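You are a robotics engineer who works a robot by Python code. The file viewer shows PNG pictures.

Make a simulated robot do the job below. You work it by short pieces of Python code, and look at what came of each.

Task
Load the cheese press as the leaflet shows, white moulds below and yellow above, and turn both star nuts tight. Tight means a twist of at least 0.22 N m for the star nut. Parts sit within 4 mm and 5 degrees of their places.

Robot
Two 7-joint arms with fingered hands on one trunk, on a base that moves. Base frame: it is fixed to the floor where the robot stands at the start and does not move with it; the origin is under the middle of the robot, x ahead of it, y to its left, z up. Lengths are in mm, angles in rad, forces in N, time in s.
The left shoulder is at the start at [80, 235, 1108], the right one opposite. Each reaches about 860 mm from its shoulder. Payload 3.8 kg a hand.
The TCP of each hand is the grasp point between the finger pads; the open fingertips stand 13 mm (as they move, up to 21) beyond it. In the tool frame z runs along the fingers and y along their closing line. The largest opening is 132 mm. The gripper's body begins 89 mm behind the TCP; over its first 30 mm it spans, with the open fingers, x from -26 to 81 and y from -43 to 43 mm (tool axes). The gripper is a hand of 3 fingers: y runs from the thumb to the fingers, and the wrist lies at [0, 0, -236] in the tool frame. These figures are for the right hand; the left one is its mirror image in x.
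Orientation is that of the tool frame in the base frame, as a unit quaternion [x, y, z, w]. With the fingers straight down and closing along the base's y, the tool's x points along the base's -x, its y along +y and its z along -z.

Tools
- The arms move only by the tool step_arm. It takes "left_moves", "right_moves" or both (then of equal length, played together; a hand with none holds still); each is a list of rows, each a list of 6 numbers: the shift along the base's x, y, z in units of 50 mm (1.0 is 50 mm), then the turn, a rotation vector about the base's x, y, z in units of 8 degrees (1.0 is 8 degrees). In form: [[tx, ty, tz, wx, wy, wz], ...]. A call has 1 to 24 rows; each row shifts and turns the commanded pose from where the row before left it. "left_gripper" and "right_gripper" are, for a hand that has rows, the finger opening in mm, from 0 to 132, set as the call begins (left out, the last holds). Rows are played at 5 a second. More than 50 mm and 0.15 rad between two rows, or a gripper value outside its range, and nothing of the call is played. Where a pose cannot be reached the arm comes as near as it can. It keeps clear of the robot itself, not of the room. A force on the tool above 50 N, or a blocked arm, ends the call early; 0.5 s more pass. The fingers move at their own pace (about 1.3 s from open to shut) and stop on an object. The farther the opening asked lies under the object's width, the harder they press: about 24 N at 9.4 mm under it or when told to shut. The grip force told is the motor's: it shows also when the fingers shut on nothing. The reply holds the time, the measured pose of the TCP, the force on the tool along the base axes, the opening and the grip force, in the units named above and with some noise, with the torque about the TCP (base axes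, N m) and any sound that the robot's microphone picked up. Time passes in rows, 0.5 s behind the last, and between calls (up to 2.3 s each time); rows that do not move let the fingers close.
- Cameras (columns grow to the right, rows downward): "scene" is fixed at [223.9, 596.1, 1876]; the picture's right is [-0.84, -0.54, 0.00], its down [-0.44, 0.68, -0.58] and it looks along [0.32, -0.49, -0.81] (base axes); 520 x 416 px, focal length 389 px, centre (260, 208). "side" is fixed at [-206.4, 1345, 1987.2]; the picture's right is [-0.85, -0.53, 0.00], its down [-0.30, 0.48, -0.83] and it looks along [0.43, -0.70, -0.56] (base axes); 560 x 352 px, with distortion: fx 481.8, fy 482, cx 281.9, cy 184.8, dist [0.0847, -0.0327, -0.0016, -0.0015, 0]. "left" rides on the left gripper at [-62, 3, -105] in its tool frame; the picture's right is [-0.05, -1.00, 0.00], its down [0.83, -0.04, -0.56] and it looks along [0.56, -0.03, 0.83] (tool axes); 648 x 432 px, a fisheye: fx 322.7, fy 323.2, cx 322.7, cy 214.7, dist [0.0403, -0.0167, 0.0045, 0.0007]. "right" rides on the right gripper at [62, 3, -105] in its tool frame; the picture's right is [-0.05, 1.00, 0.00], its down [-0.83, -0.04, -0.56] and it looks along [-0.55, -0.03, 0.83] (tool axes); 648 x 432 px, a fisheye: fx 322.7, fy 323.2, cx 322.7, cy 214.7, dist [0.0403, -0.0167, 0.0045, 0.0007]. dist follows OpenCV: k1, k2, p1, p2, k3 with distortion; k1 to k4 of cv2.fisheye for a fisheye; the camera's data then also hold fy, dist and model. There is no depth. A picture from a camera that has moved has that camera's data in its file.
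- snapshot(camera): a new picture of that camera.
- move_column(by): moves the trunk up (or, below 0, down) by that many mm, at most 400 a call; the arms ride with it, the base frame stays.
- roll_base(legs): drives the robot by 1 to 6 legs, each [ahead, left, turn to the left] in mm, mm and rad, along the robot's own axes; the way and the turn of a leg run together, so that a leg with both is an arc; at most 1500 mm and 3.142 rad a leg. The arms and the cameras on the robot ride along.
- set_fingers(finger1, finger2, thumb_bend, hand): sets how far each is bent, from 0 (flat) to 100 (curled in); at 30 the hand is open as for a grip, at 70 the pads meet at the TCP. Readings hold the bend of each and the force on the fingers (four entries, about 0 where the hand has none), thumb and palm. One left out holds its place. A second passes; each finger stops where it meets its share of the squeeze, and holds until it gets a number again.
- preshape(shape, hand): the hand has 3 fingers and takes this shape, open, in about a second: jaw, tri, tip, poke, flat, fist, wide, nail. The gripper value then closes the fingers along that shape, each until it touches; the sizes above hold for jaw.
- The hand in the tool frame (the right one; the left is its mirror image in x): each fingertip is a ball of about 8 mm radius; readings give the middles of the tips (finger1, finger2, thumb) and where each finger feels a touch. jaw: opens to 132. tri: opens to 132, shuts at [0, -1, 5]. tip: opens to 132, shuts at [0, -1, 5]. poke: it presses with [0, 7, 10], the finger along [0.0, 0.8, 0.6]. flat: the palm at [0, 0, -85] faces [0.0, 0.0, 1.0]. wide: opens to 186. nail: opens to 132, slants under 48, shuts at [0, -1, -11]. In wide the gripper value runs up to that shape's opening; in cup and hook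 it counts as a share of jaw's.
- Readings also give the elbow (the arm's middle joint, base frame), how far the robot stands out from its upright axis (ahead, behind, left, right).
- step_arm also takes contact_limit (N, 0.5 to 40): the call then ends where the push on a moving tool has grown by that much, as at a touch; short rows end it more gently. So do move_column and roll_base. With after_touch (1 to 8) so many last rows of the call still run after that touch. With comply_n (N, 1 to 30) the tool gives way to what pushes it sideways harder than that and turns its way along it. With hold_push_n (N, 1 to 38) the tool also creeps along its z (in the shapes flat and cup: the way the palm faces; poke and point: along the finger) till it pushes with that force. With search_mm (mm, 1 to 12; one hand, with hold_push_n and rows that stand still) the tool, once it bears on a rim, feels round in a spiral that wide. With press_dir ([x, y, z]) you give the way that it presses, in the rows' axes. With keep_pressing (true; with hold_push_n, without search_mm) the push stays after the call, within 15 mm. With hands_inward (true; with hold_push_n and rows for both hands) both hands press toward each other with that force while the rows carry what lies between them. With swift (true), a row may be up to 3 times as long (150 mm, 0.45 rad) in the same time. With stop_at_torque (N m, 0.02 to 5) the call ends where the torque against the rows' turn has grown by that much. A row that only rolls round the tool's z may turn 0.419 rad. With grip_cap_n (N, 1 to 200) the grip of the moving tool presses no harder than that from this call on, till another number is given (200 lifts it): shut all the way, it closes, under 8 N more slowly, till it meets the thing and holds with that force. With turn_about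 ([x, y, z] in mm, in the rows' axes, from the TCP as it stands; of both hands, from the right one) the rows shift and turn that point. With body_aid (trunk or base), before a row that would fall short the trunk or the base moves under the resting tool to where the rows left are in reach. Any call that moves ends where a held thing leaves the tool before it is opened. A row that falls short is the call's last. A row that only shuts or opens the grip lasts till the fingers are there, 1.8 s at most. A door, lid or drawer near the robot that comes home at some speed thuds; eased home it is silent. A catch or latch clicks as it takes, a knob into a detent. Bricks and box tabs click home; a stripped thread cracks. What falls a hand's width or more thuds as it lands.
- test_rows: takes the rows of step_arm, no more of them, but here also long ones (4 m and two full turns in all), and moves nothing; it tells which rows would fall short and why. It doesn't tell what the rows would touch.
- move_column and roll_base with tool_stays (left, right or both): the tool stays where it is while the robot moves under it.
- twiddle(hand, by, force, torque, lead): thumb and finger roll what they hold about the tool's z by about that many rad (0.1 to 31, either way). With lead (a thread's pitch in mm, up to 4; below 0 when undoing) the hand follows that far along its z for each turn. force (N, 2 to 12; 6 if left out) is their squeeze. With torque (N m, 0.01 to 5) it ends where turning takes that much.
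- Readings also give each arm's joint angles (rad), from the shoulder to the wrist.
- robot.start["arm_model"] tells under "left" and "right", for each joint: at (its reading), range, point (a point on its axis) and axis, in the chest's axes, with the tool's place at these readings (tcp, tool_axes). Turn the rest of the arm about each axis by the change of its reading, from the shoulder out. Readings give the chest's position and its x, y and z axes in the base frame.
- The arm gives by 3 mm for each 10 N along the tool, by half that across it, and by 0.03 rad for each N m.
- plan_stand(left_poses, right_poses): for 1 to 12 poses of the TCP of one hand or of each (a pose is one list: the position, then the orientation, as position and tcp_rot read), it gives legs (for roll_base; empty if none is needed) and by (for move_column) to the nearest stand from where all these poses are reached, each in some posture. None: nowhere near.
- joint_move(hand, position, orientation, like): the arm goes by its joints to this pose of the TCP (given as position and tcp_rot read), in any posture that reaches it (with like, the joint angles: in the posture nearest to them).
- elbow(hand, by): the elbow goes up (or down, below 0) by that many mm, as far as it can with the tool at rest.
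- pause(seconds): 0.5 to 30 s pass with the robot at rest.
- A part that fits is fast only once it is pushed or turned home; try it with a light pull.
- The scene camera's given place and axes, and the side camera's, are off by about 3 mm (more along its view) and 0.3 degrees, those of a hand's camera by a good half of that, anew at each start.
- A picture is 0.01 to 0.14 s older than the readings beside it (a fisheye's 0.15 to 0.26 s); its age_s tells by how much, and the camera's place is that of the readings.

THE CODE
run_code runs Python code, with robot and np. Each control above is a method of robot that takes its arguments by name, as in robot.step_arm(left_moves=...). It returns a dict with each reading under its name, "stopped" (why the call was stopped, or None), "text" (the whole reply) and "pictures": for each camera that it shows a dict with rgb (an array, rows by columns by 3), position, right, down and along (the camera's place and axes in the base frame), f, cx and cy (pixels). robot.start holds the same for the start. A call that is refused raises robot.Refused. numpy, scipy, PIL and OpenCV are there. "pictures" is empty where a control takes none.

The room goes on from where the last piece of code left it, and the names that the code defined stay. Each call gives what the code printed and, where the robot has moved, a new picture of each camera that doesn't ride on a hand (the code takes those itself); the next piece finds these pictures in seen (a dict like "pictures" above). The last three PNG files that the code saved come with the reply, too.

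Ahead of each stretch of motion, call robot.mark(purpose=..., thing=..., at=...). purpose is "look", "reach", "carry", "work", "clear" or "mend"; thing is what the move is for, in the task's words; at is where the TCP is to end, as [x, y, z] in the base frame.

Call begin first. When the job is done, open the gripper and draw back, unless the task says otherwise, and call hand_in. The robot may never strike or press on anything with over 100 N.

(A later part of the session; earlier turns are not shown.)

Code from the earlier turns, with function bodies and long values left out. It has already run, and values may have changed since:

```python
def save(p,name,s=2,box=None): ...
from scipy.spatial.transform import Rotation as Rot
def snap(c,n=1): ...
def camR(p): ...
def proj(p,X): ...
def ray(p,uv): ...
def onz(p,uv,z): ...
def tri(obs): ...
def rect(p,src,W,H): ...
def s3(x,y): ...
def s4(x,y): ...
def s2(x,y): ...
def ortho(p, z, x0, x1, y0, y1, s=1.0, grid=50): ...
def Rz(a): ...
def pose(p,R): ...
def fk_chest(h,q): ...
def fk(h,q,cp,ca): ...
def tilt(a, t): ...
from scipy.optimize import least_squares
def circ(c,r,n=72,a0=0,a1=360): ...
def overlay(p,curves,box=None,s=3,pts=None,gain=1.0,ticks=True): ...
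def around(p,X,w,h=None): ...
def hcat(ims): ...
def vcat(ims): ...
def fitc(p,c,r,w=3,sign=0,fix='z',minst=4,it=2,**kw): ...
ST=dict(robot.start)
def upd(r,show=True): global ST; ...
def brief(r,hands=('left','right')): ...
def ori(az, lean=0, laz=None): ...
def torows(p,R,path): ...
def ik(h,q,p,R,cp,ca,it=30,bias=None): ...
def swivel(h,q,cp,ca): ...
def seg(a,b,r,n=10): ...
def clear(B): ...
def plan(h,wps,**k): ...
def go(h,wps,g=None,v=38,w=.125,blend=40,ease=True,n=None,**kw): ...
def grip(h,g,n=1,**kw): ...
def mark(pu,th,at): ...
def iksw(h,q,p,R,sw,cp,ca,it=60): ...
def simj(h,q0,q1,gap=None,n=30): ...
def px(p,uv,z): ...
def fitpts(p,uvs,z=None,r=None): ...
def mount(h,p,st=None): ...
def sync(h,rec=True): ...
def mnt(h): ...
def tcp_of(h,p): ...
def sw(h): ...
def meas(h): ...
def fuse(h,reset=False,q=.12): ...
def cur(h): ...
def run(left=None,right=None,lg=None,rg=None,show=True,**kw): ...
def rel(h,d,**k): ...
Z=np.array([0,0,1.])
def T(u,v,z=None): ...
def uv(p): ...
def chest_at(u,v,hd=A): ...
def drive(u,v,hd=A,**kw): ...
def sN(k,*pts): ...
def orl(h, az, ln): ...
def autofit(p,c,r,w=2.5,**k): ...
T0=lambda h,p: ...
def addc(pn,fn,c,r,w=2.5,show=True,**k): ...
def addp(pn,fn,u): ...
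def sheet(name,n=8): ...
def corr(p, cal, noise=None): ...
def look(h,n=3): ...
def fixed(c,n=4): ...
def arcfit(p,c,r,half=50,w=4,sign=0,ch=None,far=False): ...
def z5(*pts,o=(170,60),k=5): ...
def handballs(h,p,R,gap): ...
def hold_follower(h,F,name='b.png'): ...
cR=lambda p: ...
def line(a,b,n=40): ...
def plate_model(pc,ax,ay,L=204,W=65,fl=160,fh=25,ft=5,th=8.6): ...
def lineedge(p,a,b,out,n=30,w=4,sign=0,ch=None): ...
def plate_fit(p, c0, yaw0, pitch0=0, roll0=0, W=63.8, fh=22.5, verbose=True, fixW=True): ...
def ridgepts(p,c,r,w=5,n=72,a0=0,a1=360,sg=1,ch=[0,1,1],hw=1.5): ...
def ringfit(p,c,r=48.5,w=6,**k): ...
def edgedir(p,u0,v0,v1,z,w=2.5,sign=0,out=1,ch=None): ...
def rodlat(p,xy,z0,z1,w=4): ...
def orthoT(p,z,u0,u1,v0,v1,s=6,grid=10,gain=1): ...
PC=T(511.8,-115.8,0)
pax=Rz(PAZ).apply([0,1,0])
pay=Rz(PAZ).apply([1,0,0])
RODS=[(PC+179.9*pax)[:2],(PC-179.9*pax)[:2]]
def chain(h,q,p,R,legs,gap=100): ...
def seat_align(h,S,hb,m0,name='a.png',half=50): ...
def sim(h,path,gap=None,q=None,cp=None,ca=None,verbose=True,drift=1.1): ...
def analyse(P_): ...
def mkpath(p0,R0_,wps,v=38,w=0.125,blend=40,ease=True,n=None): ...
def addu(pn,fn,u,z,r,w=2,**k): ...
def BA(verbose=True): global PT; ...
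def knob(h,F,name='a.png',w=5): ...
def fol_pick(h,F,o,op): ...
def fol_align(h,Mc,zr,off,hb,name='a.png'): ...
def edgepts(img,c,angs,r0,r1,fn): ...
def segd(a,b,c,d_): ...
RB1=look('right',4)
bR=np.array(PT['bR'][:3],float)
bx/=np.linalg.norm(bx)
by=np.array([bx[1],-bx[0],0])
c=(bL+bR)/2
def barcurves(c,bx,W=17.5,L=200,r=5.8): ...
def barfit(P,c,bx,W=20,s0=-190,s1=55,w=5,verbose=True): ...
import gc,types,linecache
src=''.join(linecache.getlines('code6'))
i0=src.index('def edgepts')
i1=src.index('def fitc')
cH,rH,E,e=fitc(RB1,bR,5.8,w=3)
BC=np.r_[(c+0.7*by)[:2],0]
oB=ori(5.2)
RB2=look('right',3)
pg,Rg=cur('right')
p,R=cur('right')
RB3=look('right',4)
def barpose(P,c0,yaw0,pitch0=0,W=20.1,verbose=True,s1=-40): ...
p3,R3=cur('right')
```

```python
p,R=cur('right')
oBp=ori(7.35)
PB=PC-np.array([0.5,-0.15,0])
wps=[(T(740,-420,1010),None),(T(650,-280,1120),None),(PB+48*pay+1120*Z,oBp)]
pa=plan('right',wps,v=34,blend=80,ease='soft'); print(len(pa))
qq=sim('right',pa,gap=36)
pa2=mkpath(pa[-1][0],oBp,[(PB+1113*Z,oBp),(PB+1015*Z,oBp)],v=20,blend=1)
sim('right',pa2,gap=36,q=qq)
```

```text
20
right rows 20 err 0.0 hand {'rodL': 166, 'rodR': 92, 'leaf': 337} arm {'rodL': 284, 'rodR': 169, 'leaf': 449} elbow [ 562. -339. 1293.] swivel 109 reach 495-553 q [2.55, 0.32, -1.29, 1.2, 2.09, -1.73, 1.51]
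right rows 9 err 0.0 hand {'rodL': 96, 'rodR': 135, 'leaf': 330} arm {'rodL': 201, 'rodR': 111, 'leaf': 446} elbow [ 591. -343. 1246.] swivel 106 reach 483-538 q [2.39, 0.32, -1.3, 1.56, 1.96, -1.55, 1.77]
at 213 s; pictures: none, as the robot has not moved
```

```python
run(right=pa)
RB4=look('right',5)
p4,R4=cur('right')
x4=barpose(RB4,p4+np.array([0.5,-.15,7]),7.15,-0.6)
print(rodlat(RB4,np.array(RODS[1][:2]),1010,1085))
rr=np.r_[RODS[1][:2],1087.5]
save(overlay(RB4,[circ(rr,5),circ(rr-60*Z,5)]+barcurves(x4[1][0],x4[1][1],W=20,L=210,r=6.2),box=(200,250,420,432),s=5,gain=1.3),'a.png',1)
save(RB4['rgb'],'b.png',1)
```

```text
t 217.0 stopped: None
  right [569.8, -46.2, 1119.2] z [-0.003, 0.003, -1.0] yaz 7.1 F [-0.2, 0.3, -5.7] M [0.0, -0.02, 0.02] gap 34.9 g 24.3 elb [545.6, -339.8, 1316.3] q [2.65, 0.35, -1.45, 1.21, 2.23, -1.64, 1.45]
  >> right_touch: [[12.2, 20.4, 5.1], [-12.0, 20.7, 5.1], [0.4, -20.3, 4.3]]
  >> right joints allow a turn about the tool's z of: [1.745, -4.538]
  est right [ 569.4  -46.4 1119.9] swivel 120 reach 544
bar [570.05, -46.58, 1126.71, 6.92, -0.82] res 0.26 holeR [ 591.7 -225.2 1129.3] holeL [ 548.4  132.1 1124.1] hole px [332.21, 413.75] r 6.2
('n', [1.0, -0.09], 'off -0.7 dia 9.4')
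at 217 s; pictures: scene, side, a.png, b.png
```

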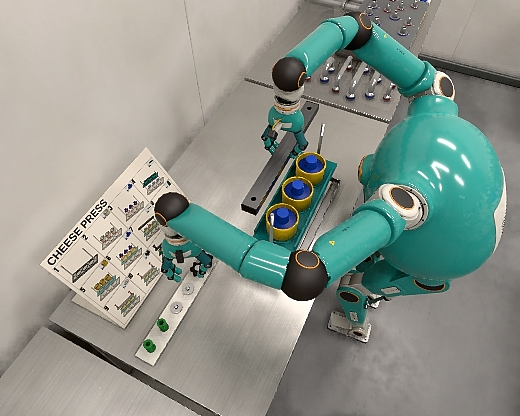

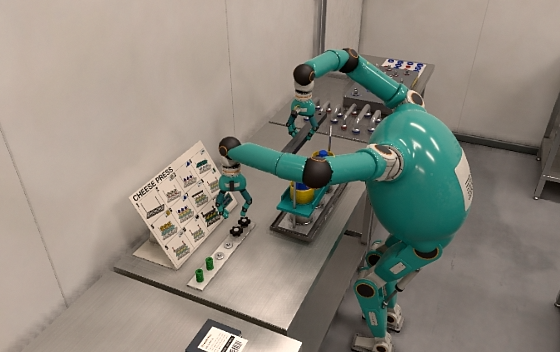

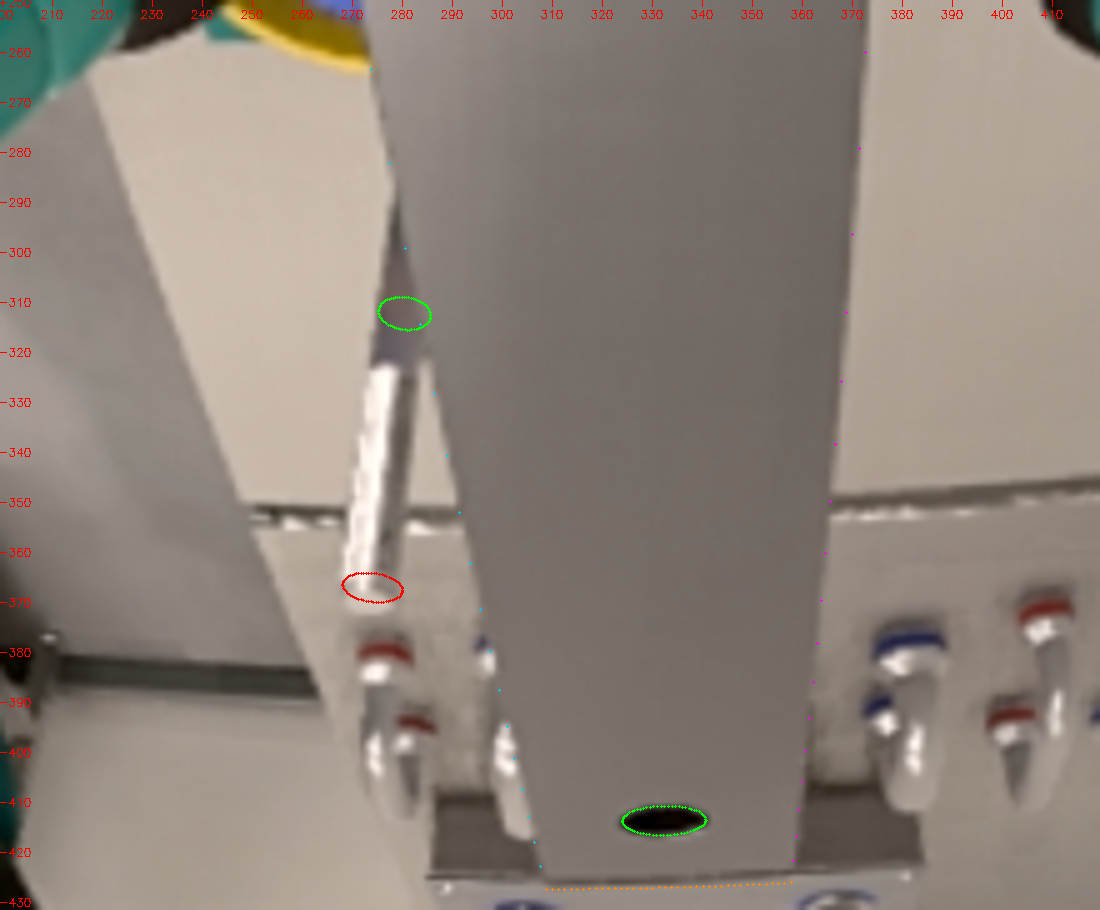

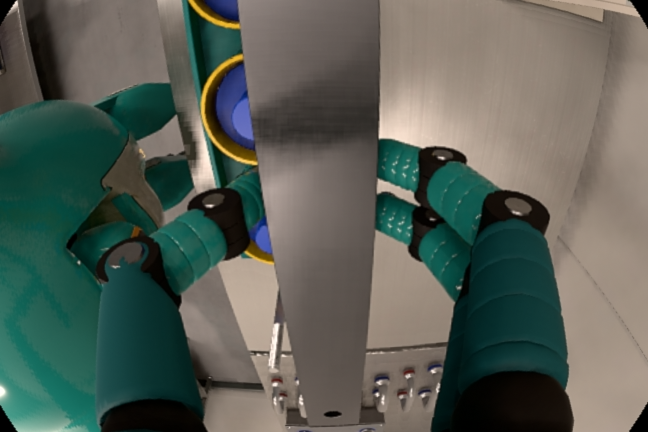

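```python
p,R=cur('right')
dB=np.array([521.7,-52.3,0])-np.r_[x4[0][:2],0]
oB2=Rz(0.18)*R
tg=p+dB; tg[2]=1112.5
go('right',[(tg,oB2)],v=14,ease='soft')
SC5=fixed('scene',6); SD5=fixed('side',6); RB5=look('right',5)
p5,R5=cur('right')
x5=barpose(RB5,p5+np.array([0.5,-.15,7]),7.15,-0.8)
cv=barcurves(x5[1][0],x5[1][1],W=20,L=210,r=6.2)
rl=np.r_[RODS[0][:2],1087.5]
save(hcat([overlay(SC5,cv+[line(rl,rl-100*Z)],around(SC5,rl,30),s=10,gain=1.4),overlay(SC5,cv+[line(rr,rr-100*Z)],around(SC5,rr,30),s=10,gain=1.4)]),'a.png',1)
```

```text
t 218.6 stopped: None
  right [520.1, -50.8, 1111.9] z [-0.003, 0.003, -1.0] yaz 7.7 F [-0.8, 0.4, -5.6] M [-0.02, 0.02, 0.02] gap 34.9 g 23.7 elb [543.2, -351.6, 1329.0] q [2.68, 0.38, -1.42, 1.39, 2.26, -1.57, 1.59]
  >> right_touch: [[12.5, 19.9, 4.6], [-11.6, 19.8, 5.1], [0.5, -19.9, 4.5]]
  >> right joints allow a turn about the tool's z of: [1.571, -4.712]
  est right [ 520.5  -51.9 1112.3] swivel 122 reach 514
bar [521.1, -52.04, 1118.91, 7.24, -0.56] res 0.24 holeR [ 543.8 -230.6 1120.7] holeL [ 498.4  126.5 1117.2] hole px [332.25, 412.62] r 6.1
at 219 s; pictures: scene, side, a.png
```

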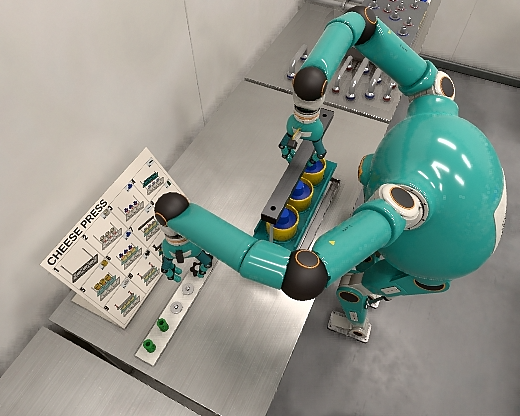

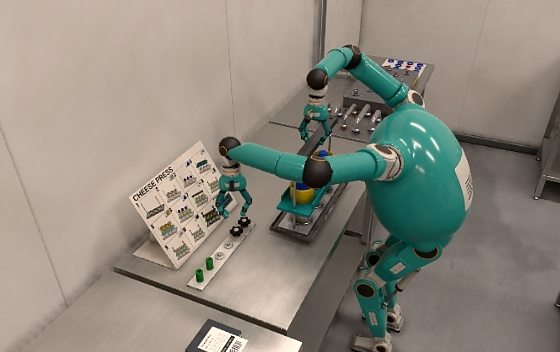

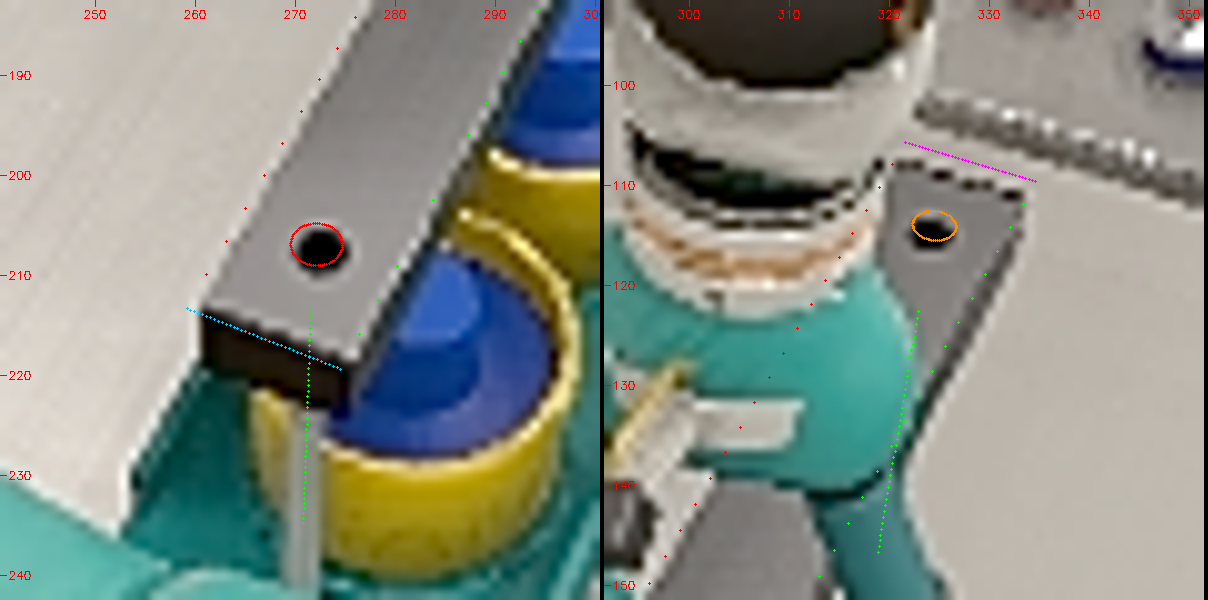

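```python
def darkc(P,uv0,r=4):
    I=P.get('flt',P['rgb'].astype(float)).mean(2); x0,y0=uv0
    for _ in range(3):
        ys,xs=np.mgrid[int(y0)-r-1:int(y0)+r+3,int(x0)-r-1:int(x0)+r+3]; dd=np.hypot(xs-x0,ys-y0); v=I[ys,xs]
        bg=np.median(v[(dd>r-.6)&(dd<r+.8)]); w_=np.clip(bg-v,0,None)*(dd<=r)
        x0,y0=(w_*xs).sum()/w_.sum(),(w_*ys).sum()/w_.sum()
    return np.array([x0,y0])
hl=darkc(SC5,(272.5,207.4)); hr_=darkc(SC5,(324.2,114.6),3)
print(hl,hr_, onz(SC5,hl,1117.5),onz(SC5,hr_,1120.5))
print(rodlat(SC5,np.array(RODS[0][:2]),975,1040,w=2))
print(RODS)
save(hcat([overlay(SD5,cv+[line(rl,rl-100*Z)],around(SD5,rl,30),s=10,gain=1.4),overlay(SD5,cv+[line(rr,rr-100*Z)],around(SD5,rr,30),s=10,gain=1.4)]),'a.png',1)
print([ (np.round(meas('right')[0],1)) ])
```

```text
[272.7 207.7] [324.1 115. ] [[ 496.   127.9 1117.5]] [[ 543.  -226.5 1120.5]]
('n', [0.86, 0.5], 'off -0.0 dia 8.9')
[array([499.7, 125.9]), array([ 544.5, -231.1])]
[array([ 519.7,  -51.6, 1112. ])]
at 219 s; pictures: a.png
```

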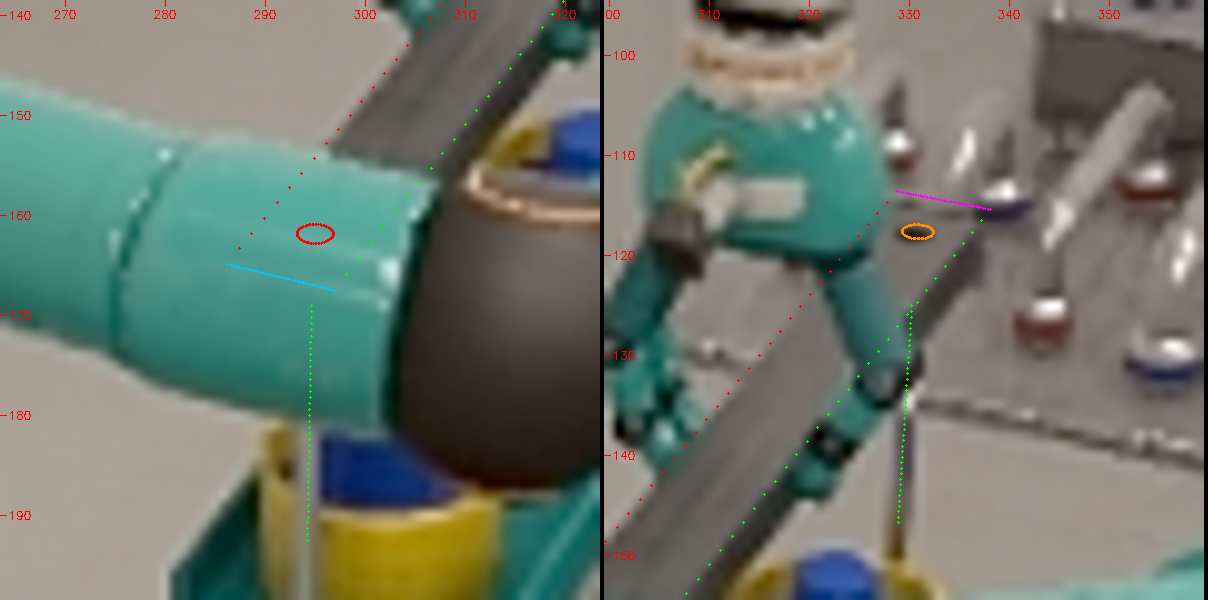

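```python
p,R=cur('right')
oB3=Rz(-0.27)*R
tg=p+0.9*pay-0.3*pax
r=go('right',[(tg-2*Z,oB3),(tg-26*Z,oB3)],v=3,ease=False,blend=0.5,contact_limit=2.5)
SC6=fixed('scene',4)
save(hcat([overlay(SC6,[],around(SC6,rl,30),s=10,gain=1.4),overlay(SC6,[],around(SC6,rr,30),s=10,gain=1.4)]),'a.png',1)
```

```text
t 220.7 stopped: None
  right [521.3, -51.2, 1087.7] z [-0.004, 0.001, -1.0] yaz 7.1 F [-0.4, 0.0, -5.7] M [-0.02, -0.01, 0.04] gap 34.9 g 24.0 elb [550.7, -349.3, 1319.1] q [2.64, 0.38, -1.44, 1.44, 2.23, -1.52, 1.62]
  >> right_touch: [[12.3, 19.7, 4.8], [-12.3, 20.0, 4.7], [0.2, -20.5, 3.6]]
  >> right joints allow a turn about the tool's z of: [1.571, -4.712]
  est right [ 521.4  -52.  1086.7] swivel 121 reach 505
at 221 s; pictures: scene, side, a.png
```

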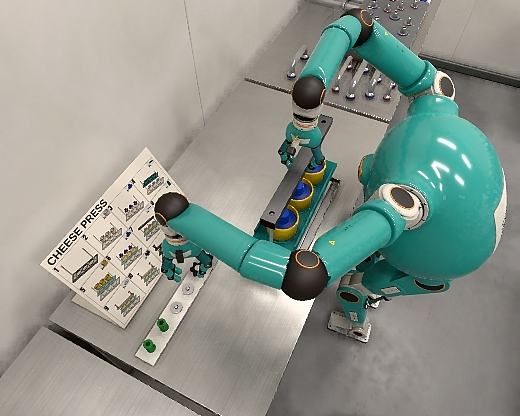

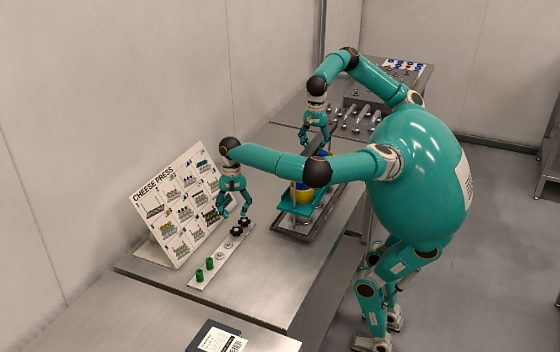

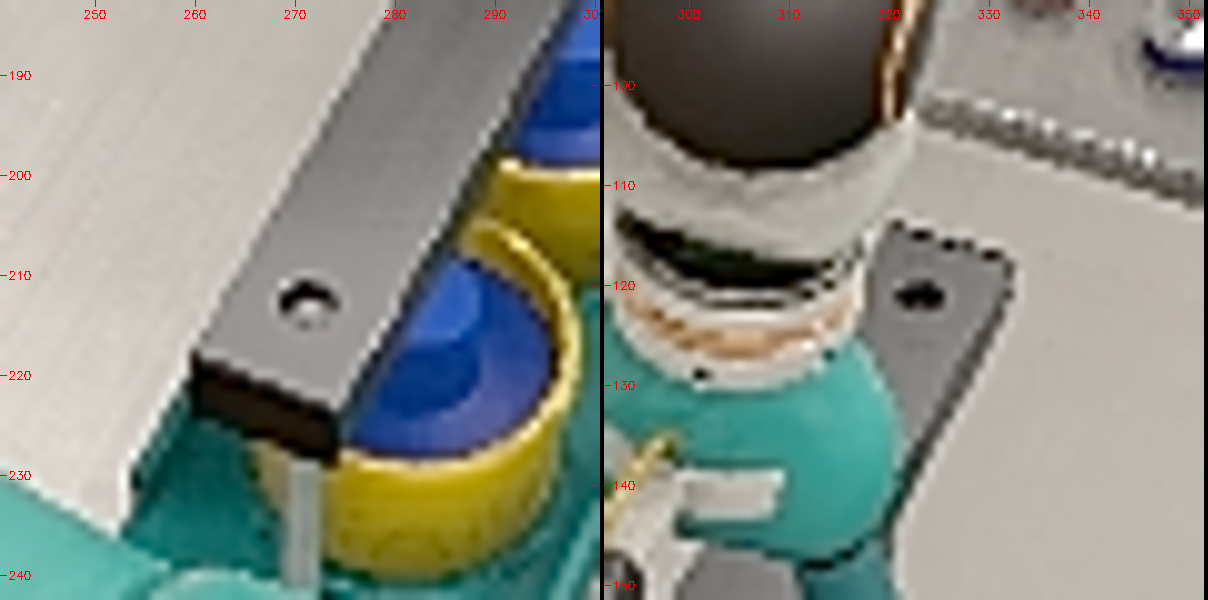

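```python
p,R=cur('right')
oB4=Rot.from_rotvec(np.radians(0.4)*pay)*R
r=go('right',[(np.r_[p[:2],1008],oB4)],v=8,ease=False,contact_limit=4.5)
RB7=look('right',3); p7,R7=cur('right')
x7=barpose(RB7,p7+np.array([0.5,-.15,7]),7.15,0)
save(RB7['rgb'],'a.png',1)
```

```text
t 222.7 stopped: stopped in row 5 (right hand): the force on the tool changed by as much as was asked; the commanded pose now lies on the row's line, as far along as the tool got
  right [522.0, -51.9, 1059.6] z [-0.004, 0.001, -1.0] yaz 7.1 F [1.0, 0.1, -5.5] M [0.0, -0.05, -0.07] gap 35.3 g 23.6 elb [553.9, -348.3, 1309.8] q [2.62, 0.37, -1.47, 1.5, 2.21, -1.46, 1.64]
  >> right_touch: [[11.2, 20.2, 5.2], [-11.9, 20.1, 5.0], [-0.1, -19.6, 4.0]]
  >> right joints allow a turn about the tool's z of: [1.571, -4.712]
  >> stopped in row 5 (right hand): the force on the tool changed by as much as was asked; the commanded pose now lies on the row's line, as far along as the tool got
  est right [ 522.   -52.3 1059.7] swivel 122 reach 495
bar [522.33, -52.53, 1066.62, 6.84, -0.35] res 0.24 holeR [ 543.8 -231.2 1067.7] holeL [ 500.9  126.2 1065.5] hole px [332.28, 412.5] r 6.6
at 223 s; pictures: scene, side, a.png
```

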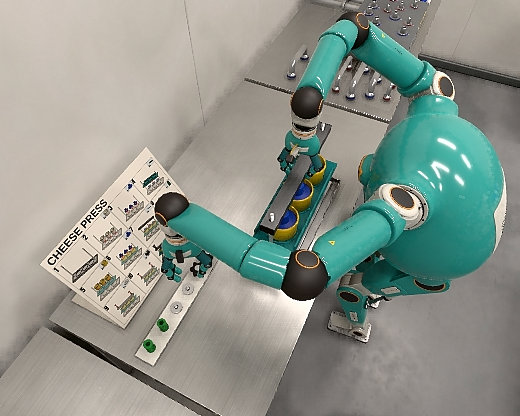

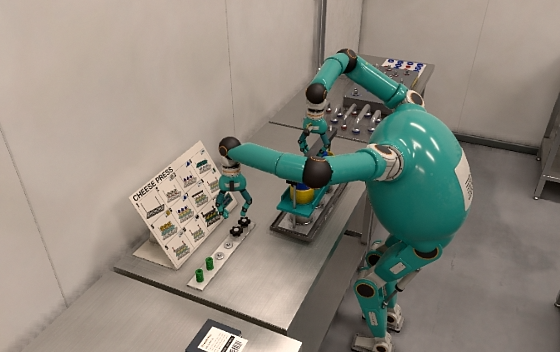

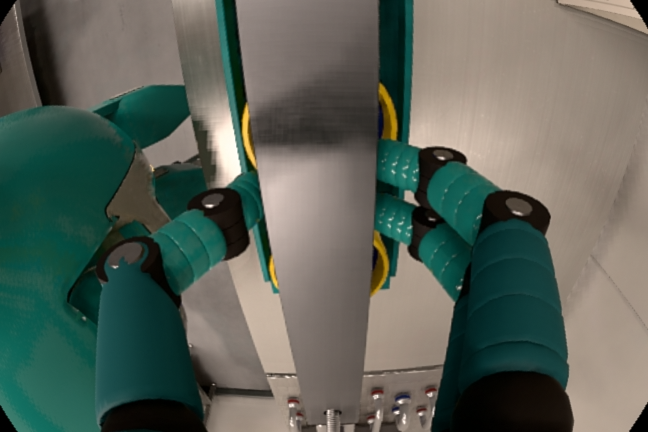

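```python
r=upd(robot.pause(seconds=1.0),False); print(r['text'][:900])
SC7=fixed('scene',6); RB7=look('right',5)
save(hcat([overlay(SC7,[],around(SC7,rl,20),s=12,gain=1.4),overlay(RB7,[],(305,395,360,432),s=12,gain=1.4)]),'a.png',1)
```

```text
time: 223.7
left_position: [614.3, 331.6, 985.3]
left_tcp_rot: [0.462, 0.884, 0.031, -0.062]
left_contact_force: [-0.2, 0.1, 0.5]
left_mean force: [-0.03, 0.07, 0.07]
left_moment: [0.0, -0.02, 0.0]
left_finger_gap: 37.6
left_grasp_force: 0.0
left_shape: jaw
left_bend: [58.0, 59.0, 59.0]
left_finger forces: [0.0, 0.1, 0.0, 0.0, 0.1, 0.1]
left_fingertips: [[-11.8, 27.0, 5.0], [12.1, 26.3, 5.2], [0.6, -29.2, 5.7]]
left_joint angles: [2.265, 1.714, -1.862, 1.478, -1.361, 1.627, -2.494]
left_elbow: [333.8, 287.1, 1219.2]
right_position: [522.0, -51.8, 1059.6]
right_tcp_rot: [0.662, 0.749, -0.001, -0.002]
right_contact_force: [-0.3, -0.7, -5.8]
right_mean force: [0.13, -0.41, -5.21]
right_moment: [-0.04, -0.05, 0.03]
right_finger_gap: 35.3
right_grasp_force: 23.9
right_shape: jaw
right_bend: [60.0, 60.0, 59.0]
right_finger forces: [12.5, 11.6, 0.0, 0.1, 23.9, 0.1]
right_fingertips: [[11.8, 25.
at 224 s; pictures: scene, side, a.png
```

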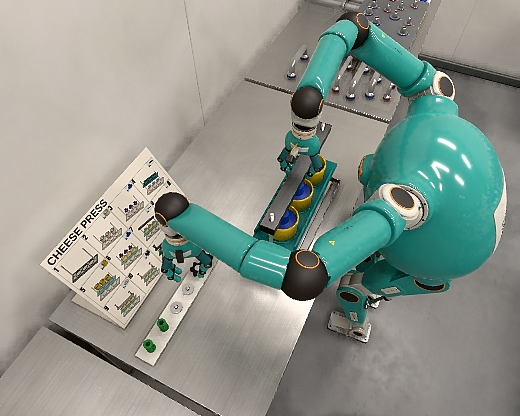

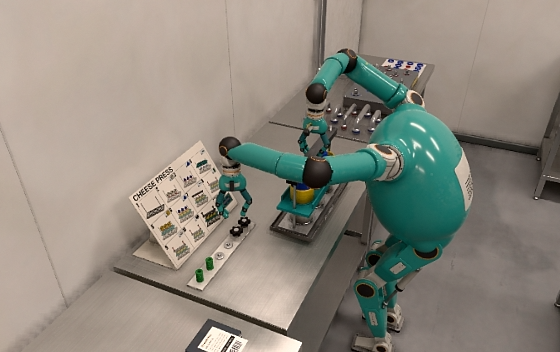

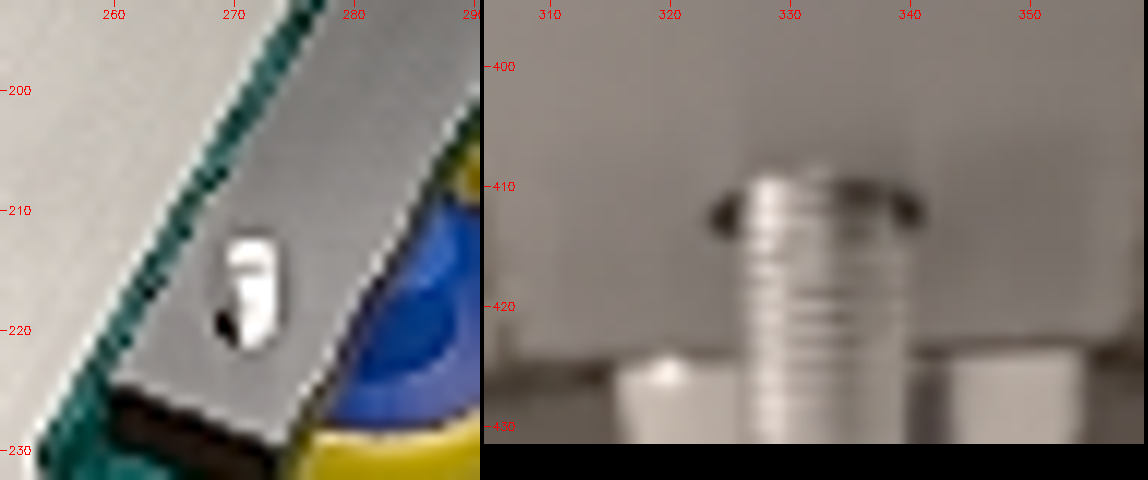

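```python
p,R=cur('right')
oB5=Rz(0.3)*R
tg=p-0.5*pay+0.4*pax
r=go('right',[(tg,oB5),(np.r_[tg[:2],1008],oB5)],v=7,blend=0.3,ease=False,contact_limit=4.5)
RB7=look('right',3); p7,R7=cur('right')
x7=barpose(RB7,p7+np.array([0.5,-.15,7]),7.15,0)
save(RB7['rgb'],'a.png',1)
```

```text
t 224.6 stopped: stopped in row 2 (right hand): the force on the tool changed by as much as was asked; the commanded pose now lies on the row's line, as far along as the tool got
  right [521.8, -52.0, 1059.2] z [-0.0, 0.006, -1.0] yaz 7.2 F [-0.1, -1.3, -5.2] M [0.02, 0.01, -0.02] gap 35.4 g 23.9 elb [556.3, -348.9, 1310.3] q [2.62, 0.37, -1.47, 1.5, 2.2, -1.46, 1.64]
  >> right_touch: [[11.8, 20.0, 5.3], [-11.1, 19.9, 5.7], [0.0, -20.0, 3.8]]
  >> right joints allow a turn about the tool's z of: [1.571, -4.712]
  >> stopped in row 2 (right hand): the force on the tool changed by as much as was asked; the commanded pose now lies on the row's line, as far along as the tool got
  est right [ 521.5  -51.7 1058.6] swivel 122 reach 495
bar [521.79, -51.9, 1065.33, 6.94, -0.28] res 0.28 holeR [ 543.5 -230.6 1066.2] holeL [ 500.1  126.8 1064.5] hole px [332.31, 412.62] r 6.8
at 225 s; pictures: scene, side, a.png
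```

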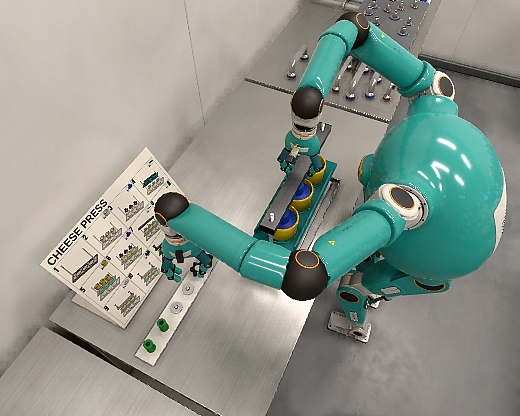

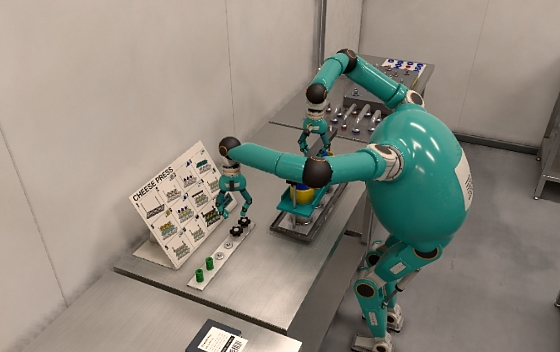

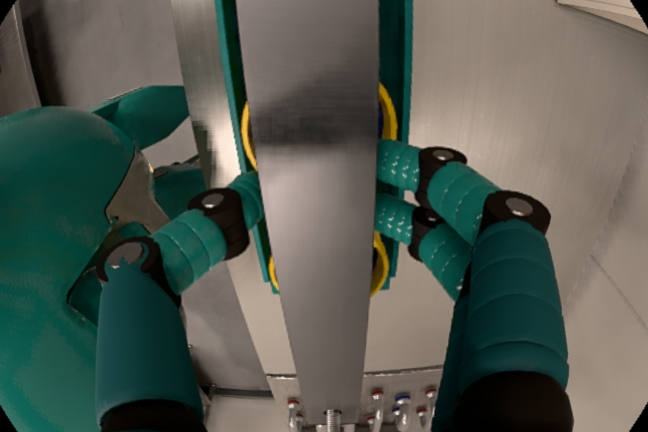

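```python
p,R=cur('right')
tg=p-1.3*pax
r=go('right',[(tg,R),(np.r_[tg[:2],1008],R)],v=7,blend=0.3,ease=False,contact_limit=5)
RB7=look('right',3); p7,R7=cur('right')
x7=barpose(RB7,p7+np.array([0.5,-.15,7]),7.15,0)
save(RB7['rgb'],'a.png',1)
```

```text
t 227.2 stopped: stopped in row 8 (right hand): the force on the tool changed by as much as was asked; the commanded pose now lies on the row's line, as far along as the tool got
  right [521.9, -52.1, 1017.0] z [0.001, 0.004, -1.0] yaz 7.7 F [1.0, -0.4, -4.6] M [0.03, -0.03, -0.01] gap 35.6 g 23.7 elb [569.9, -346.6, 1290.0] q [2.55, 0.35, -1.5, 1.57, 2.14, -1.38, 1.68]
  >> right_touch: [[11.9, 19.7, 4.8], [-11.0, 20.0, 5.3], [-0.5, -20.3, 4.2]]
  >> right joints allow a turn about the tool's z of: [1.571, -4.712]
  >> stopped in row 8 (right hand): the force on the tool changed by as much as was asked; the commanded pose now lies on the row's line, as far along as the tool got
  est right [ 521.7  -52.4 1016.7] swivel 121 reach 482
bar [522.0, -52.61, 1023.42, 7.24, -0.25] res 0.21 holeR [ 544.7 -231.2 1024.2] holeL [ 499.3  126.  1022.6] hole px [331.28, 412.32] r 6.2
at 227 s; pictures: scene, side, a.png
```

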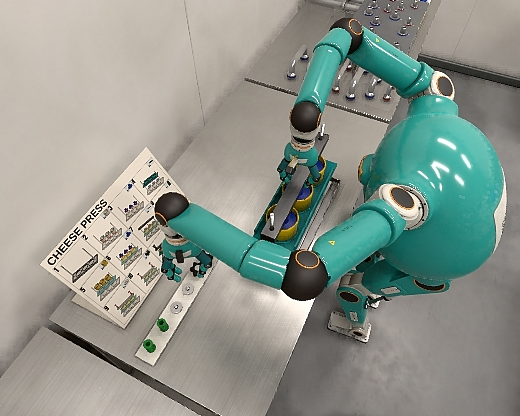

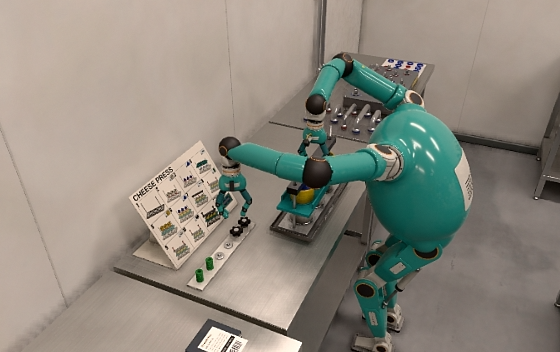

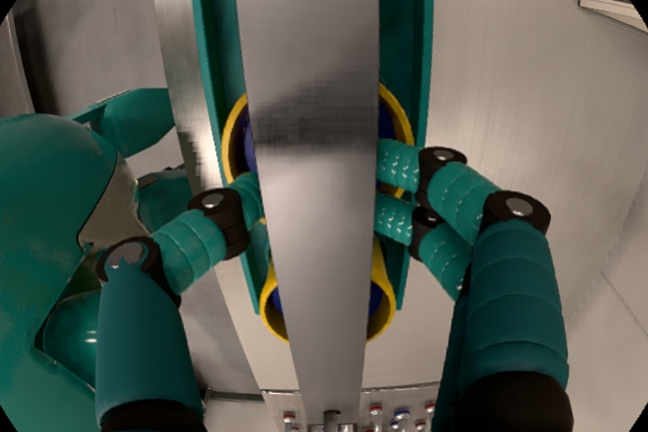

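```python
mark('clear','black bar',T(600,-620,1050))
grip('right',56); fuse('right')
p,R=cur('right')
pa=plan('right',[(p+45*Z,R),(T(630,-200,1090),None),(T(640,-380,1080),None),(T(600,-620,1050),ori(5))],v=40,blend=50,ease=True); print(len(pa))
sim('right',pa,gap=56)
```

```text
t 228.4 stopped: None
  right [523.2, -52.8, 1017.1] z [-0.0, 0.006, -1.0] yaz 7.7 F [0.3, 0.5, -0.5] M [-0.04, 0.03, 0.02] gap 55.0 g 0.2 elb [567.6, -349.0, 1290.6] q [2.55, 0.36, -1.5, 1.57, 2.14, -1.38, 1.68]
  >> left_mean force: [-0.3, -0.01, 0.29]
  >> right_mean force: [0.52, 0.45, -0.77]
  >> right joints allow a turn about the tool's z of: [1.571, -4.712]
17
right rows 17 err 0.0 hand {'rodL': 106, 'rodR': 62, 'leaf': 309} arm {'rodL': 218, 'rodR': 150, 'leaf': 426} elbow [ 461. -746. 1225.] swivel 93 reach 392-512 q [2.2, 1.74, -1.41, 1.97, 1.98, -1.74, 0.78]
at 228 s; pictures: scene, side
```

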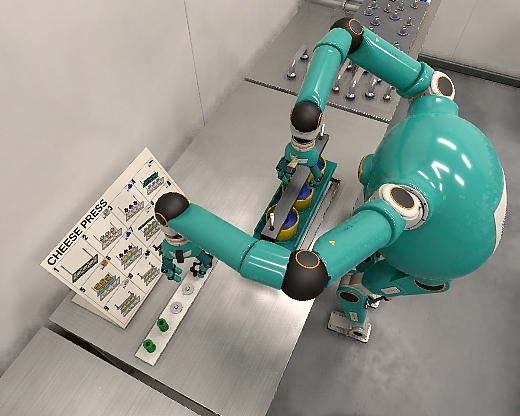

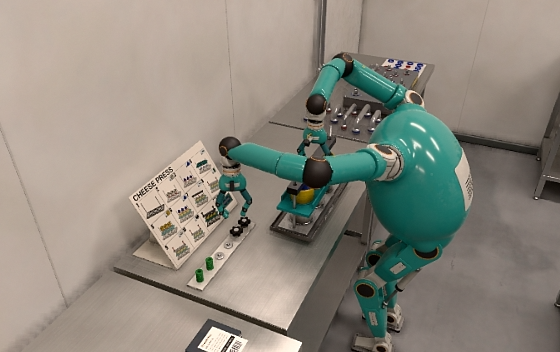

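```python
pa=plan('right',[(p+62*Z,R),(T(630,-200,1095),None),(T(640,-380,1080),None),(T(600,-620,1050),ori(5))],v=40,blend=30,ease=True)
print(np.round([np.r_[uv(a[0]),a[0][2]] for a in pa[:6]],1))
ok=all(abs(uv(a[0])[0]-uv(p)[0])<2 for a in pa if a[0][2]<1050 and uv(a[0])[1]>-200)
print(ok)
if ok: run(right=pa)
SC8=fixed('scene',6); SD8=fixed('side',6)
save(hcat([overlay(SC8,[],(230,100,360,290),s=4,gain=1.2,ticks=False),overlay(SD8,[],(250,110,380,260),s=5,gain=1.2,ticks=False)]),'a.png',1)
```

```text
[[ 511.9 -115.8 1037.6]
 [ 516.7 -119.2 1070.3]
 [ 540.  -135.8 1082.6]
 [ 570.8 -157.8 1086.9]
 [ 601.5 -179.7 1091.1]
 [ 625.5 -205.3 1093.6]]
True
t 232.4 stopped: None
  right [670.5, -543.3, 1049.7] z [0.005, 0.006, -1.0] yaz 4.9 F [0.2, -0.2, 0.2] M [0.01, -0.03, -0.05] gap 55.0 g 0.1 elb [455.3, -746.6, 1230.0] q [2.29, 1.76, -1.53, 1.98, 1.98, -1.71, 0.77]
  >> right joints allow a turn about the tool's z of: [2.269, -3.665]
  est right [ 670.8 -543.  1049.9] swivel 94 reach 391
at 232 s; pictures: scene, side, a.png
```

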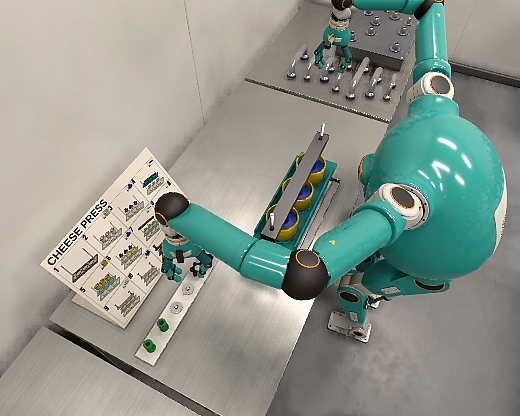

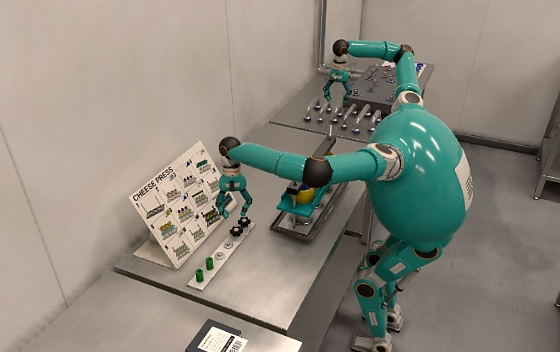

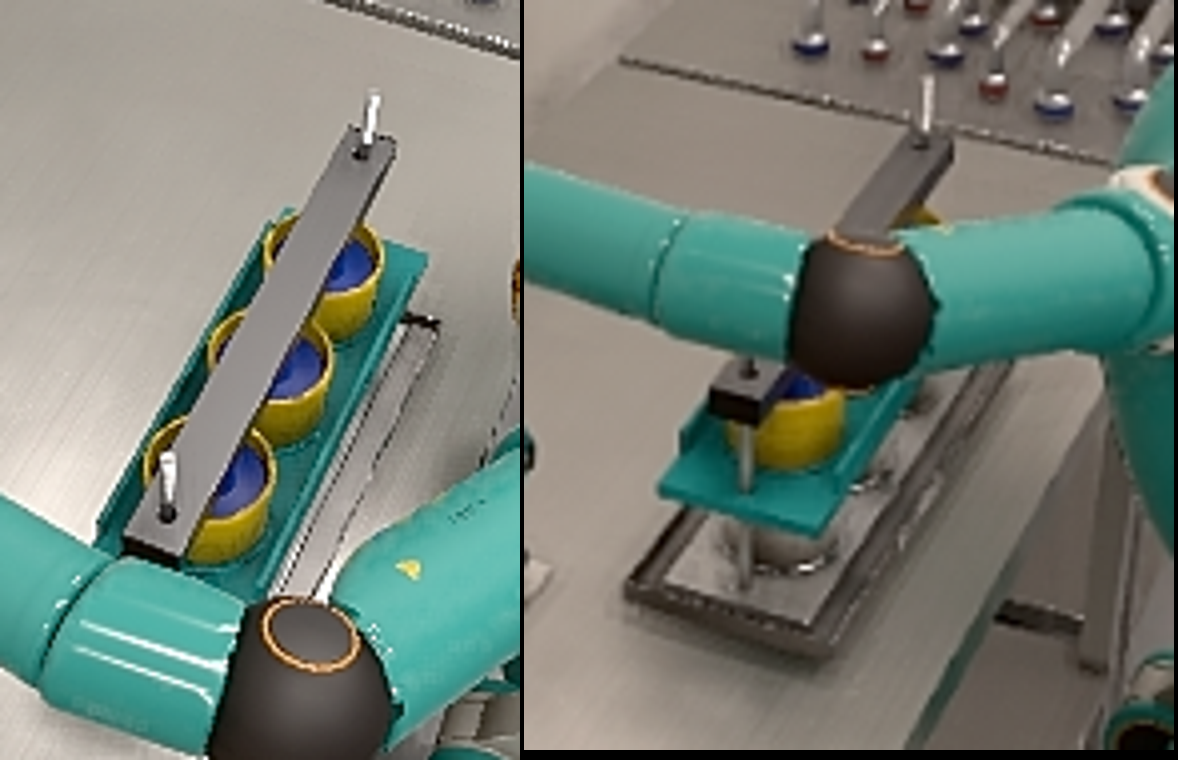

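```python
LP2=look('left',6)
a=overlay(SC8,[],(135,235,230,365),s=7,gain=1.1)
b=overlay(SD8,[],(185,205,260,292),s=10,gain=1.1)
save(hcat([a,b]),'a.png',1)
save(overlay(LP2,[],(170,0,340,170),s=6),'b.png',1)
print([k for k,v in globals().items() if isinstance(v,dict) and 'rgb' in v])
```

```text
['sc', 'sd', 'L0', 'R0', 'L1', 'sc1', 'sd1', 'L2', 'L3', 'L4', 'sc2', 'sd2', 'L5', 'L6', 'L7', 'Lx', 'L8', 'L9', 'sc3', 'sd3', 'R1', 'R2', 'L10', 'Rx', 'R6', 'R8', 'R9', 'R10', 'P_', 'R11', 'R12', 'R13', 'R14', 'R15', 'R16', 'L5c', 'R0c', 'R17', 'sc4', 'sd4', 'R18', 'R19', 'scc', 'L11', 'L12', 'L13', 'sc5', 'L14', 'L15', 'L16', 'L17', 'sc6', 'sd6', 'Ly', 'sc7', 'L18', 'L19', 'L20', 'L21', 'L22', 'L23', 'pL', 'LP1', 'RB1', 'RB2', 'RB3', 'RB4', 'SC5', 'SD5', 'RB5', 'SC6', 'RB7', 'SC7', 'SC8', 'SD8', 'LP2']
at 232 s; pictures: a.png, b.png
```

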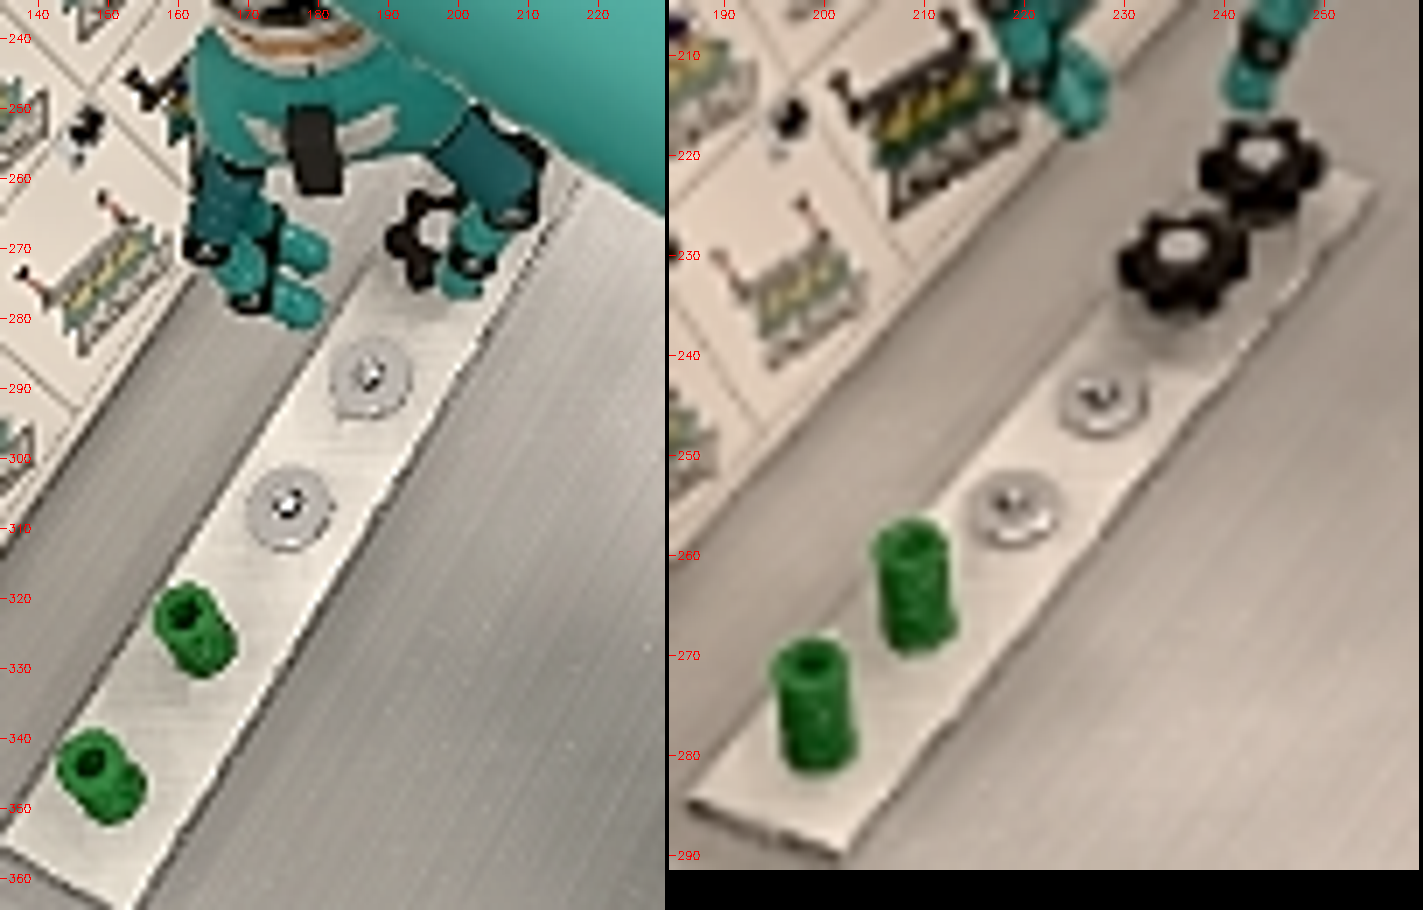

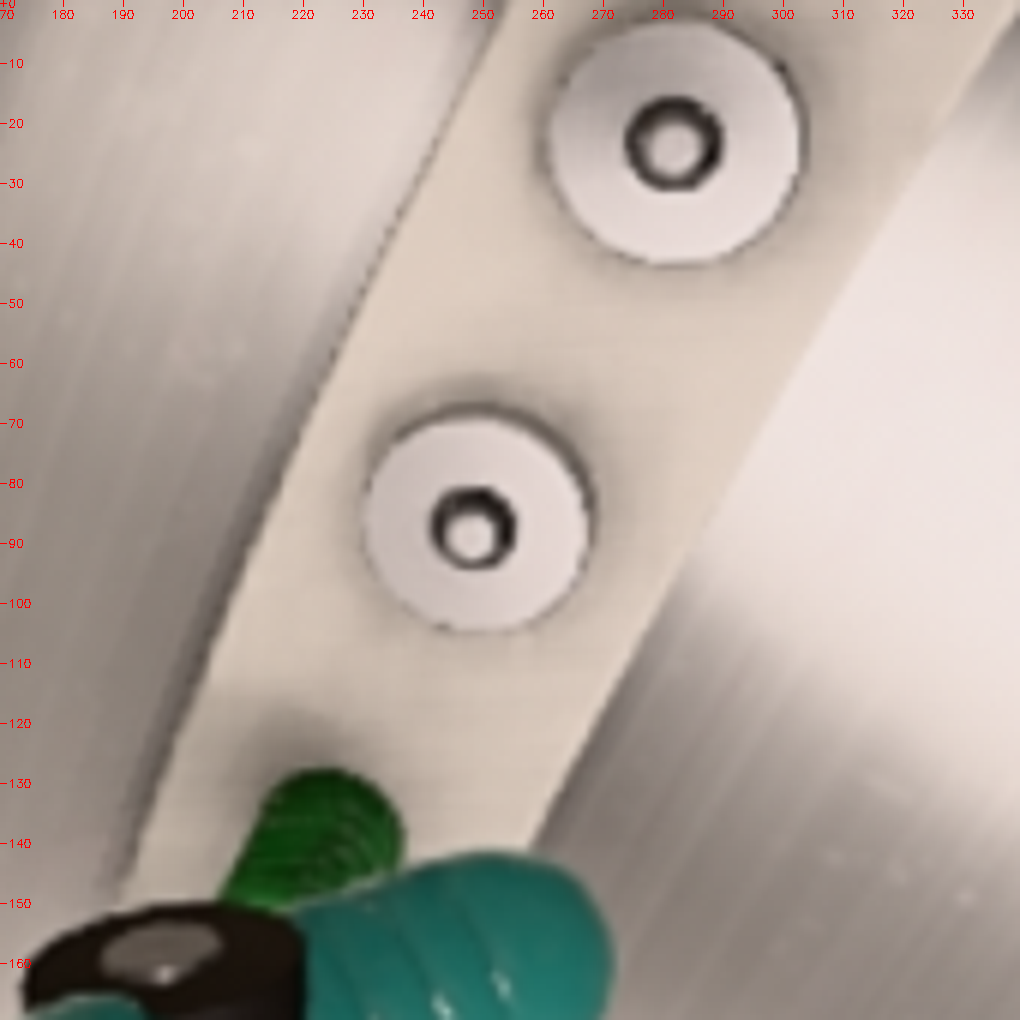

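```python
W1=tri([(SC8,(187.5,288.3)),(SD8,(227.8,244.3)),(LP2,(281.8,23.2))]); W2=tri([(SC8,(176,307.1)),(SD8,(219.2,255.2)),(LP2,(248.4,87.3))])
S1=tri([(SC8,(160.8,322.2)),(SD8,(208.7,259.1))]); S2=tri([(SC8,(147.3,343.4)),(SD8,(198.8,270.9))])
print(W1,W2,S1,S2)
ims=[]
for nm in ['L10','L11','L12','L13','L20','L21','L22','R2']:
    P=globals()[nm]; uv_=proj(P,np.array([672,230,830.]))[0]; print(nm,P['position'],uv_)
    if 0<uv_[0]<648 and 0<uv_[1]<432: ims.append(overlay(P,[],(uv_[0]-60,uv_[1]-60,uv_[0]+60,uv_[1]+60),s=4))
save(vcat([hcat(ims[:4]),hcat(ims[4:])]) if len(ims)>4 else hcat(ims),'a.png',1)
```

```text
(array([662.4, 321.6, 813.8]), [array([-0.5,  0.1]), array([ 0., -0.]), array([ 1.8, -0.6])]) (array([653.9, 383.6, 813.6]), [array([-0.6,  0. ]), array([-0.1, -0.1]), array([ 2.3, -0.4])]) (array([647.6, 443.7, 845.4]), [array([-0.2, -0.1]), array([0.2, 0.1])]) (array([639.3, 505.4, 846.3]), [array([-0.2, -0.1]), array([0.1, 0.1])])
L10 [ 481.6  212.4 1094.5] [115.1 -52.2]
L11 [592.1 205.2 992. ] [152.7 -35. ]
L12 [ 521.7  -16.5 1080.1] [154.4 208.9]
L13 [ 571.   406.2 1001.1] [ 531.9 -207.9]
L20 [824.8 -42.2 973.8] [411.1 340.1]
L21 [ 530.8 -127.8 1122.1] [183.9 249.4]
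L22 [704.1 -32.7 972.9] [310.2 326.3]
R2 [ 512.9 -349.4 1310.1] [595.4 167.7]
at 232 s; pictures: a.png
```

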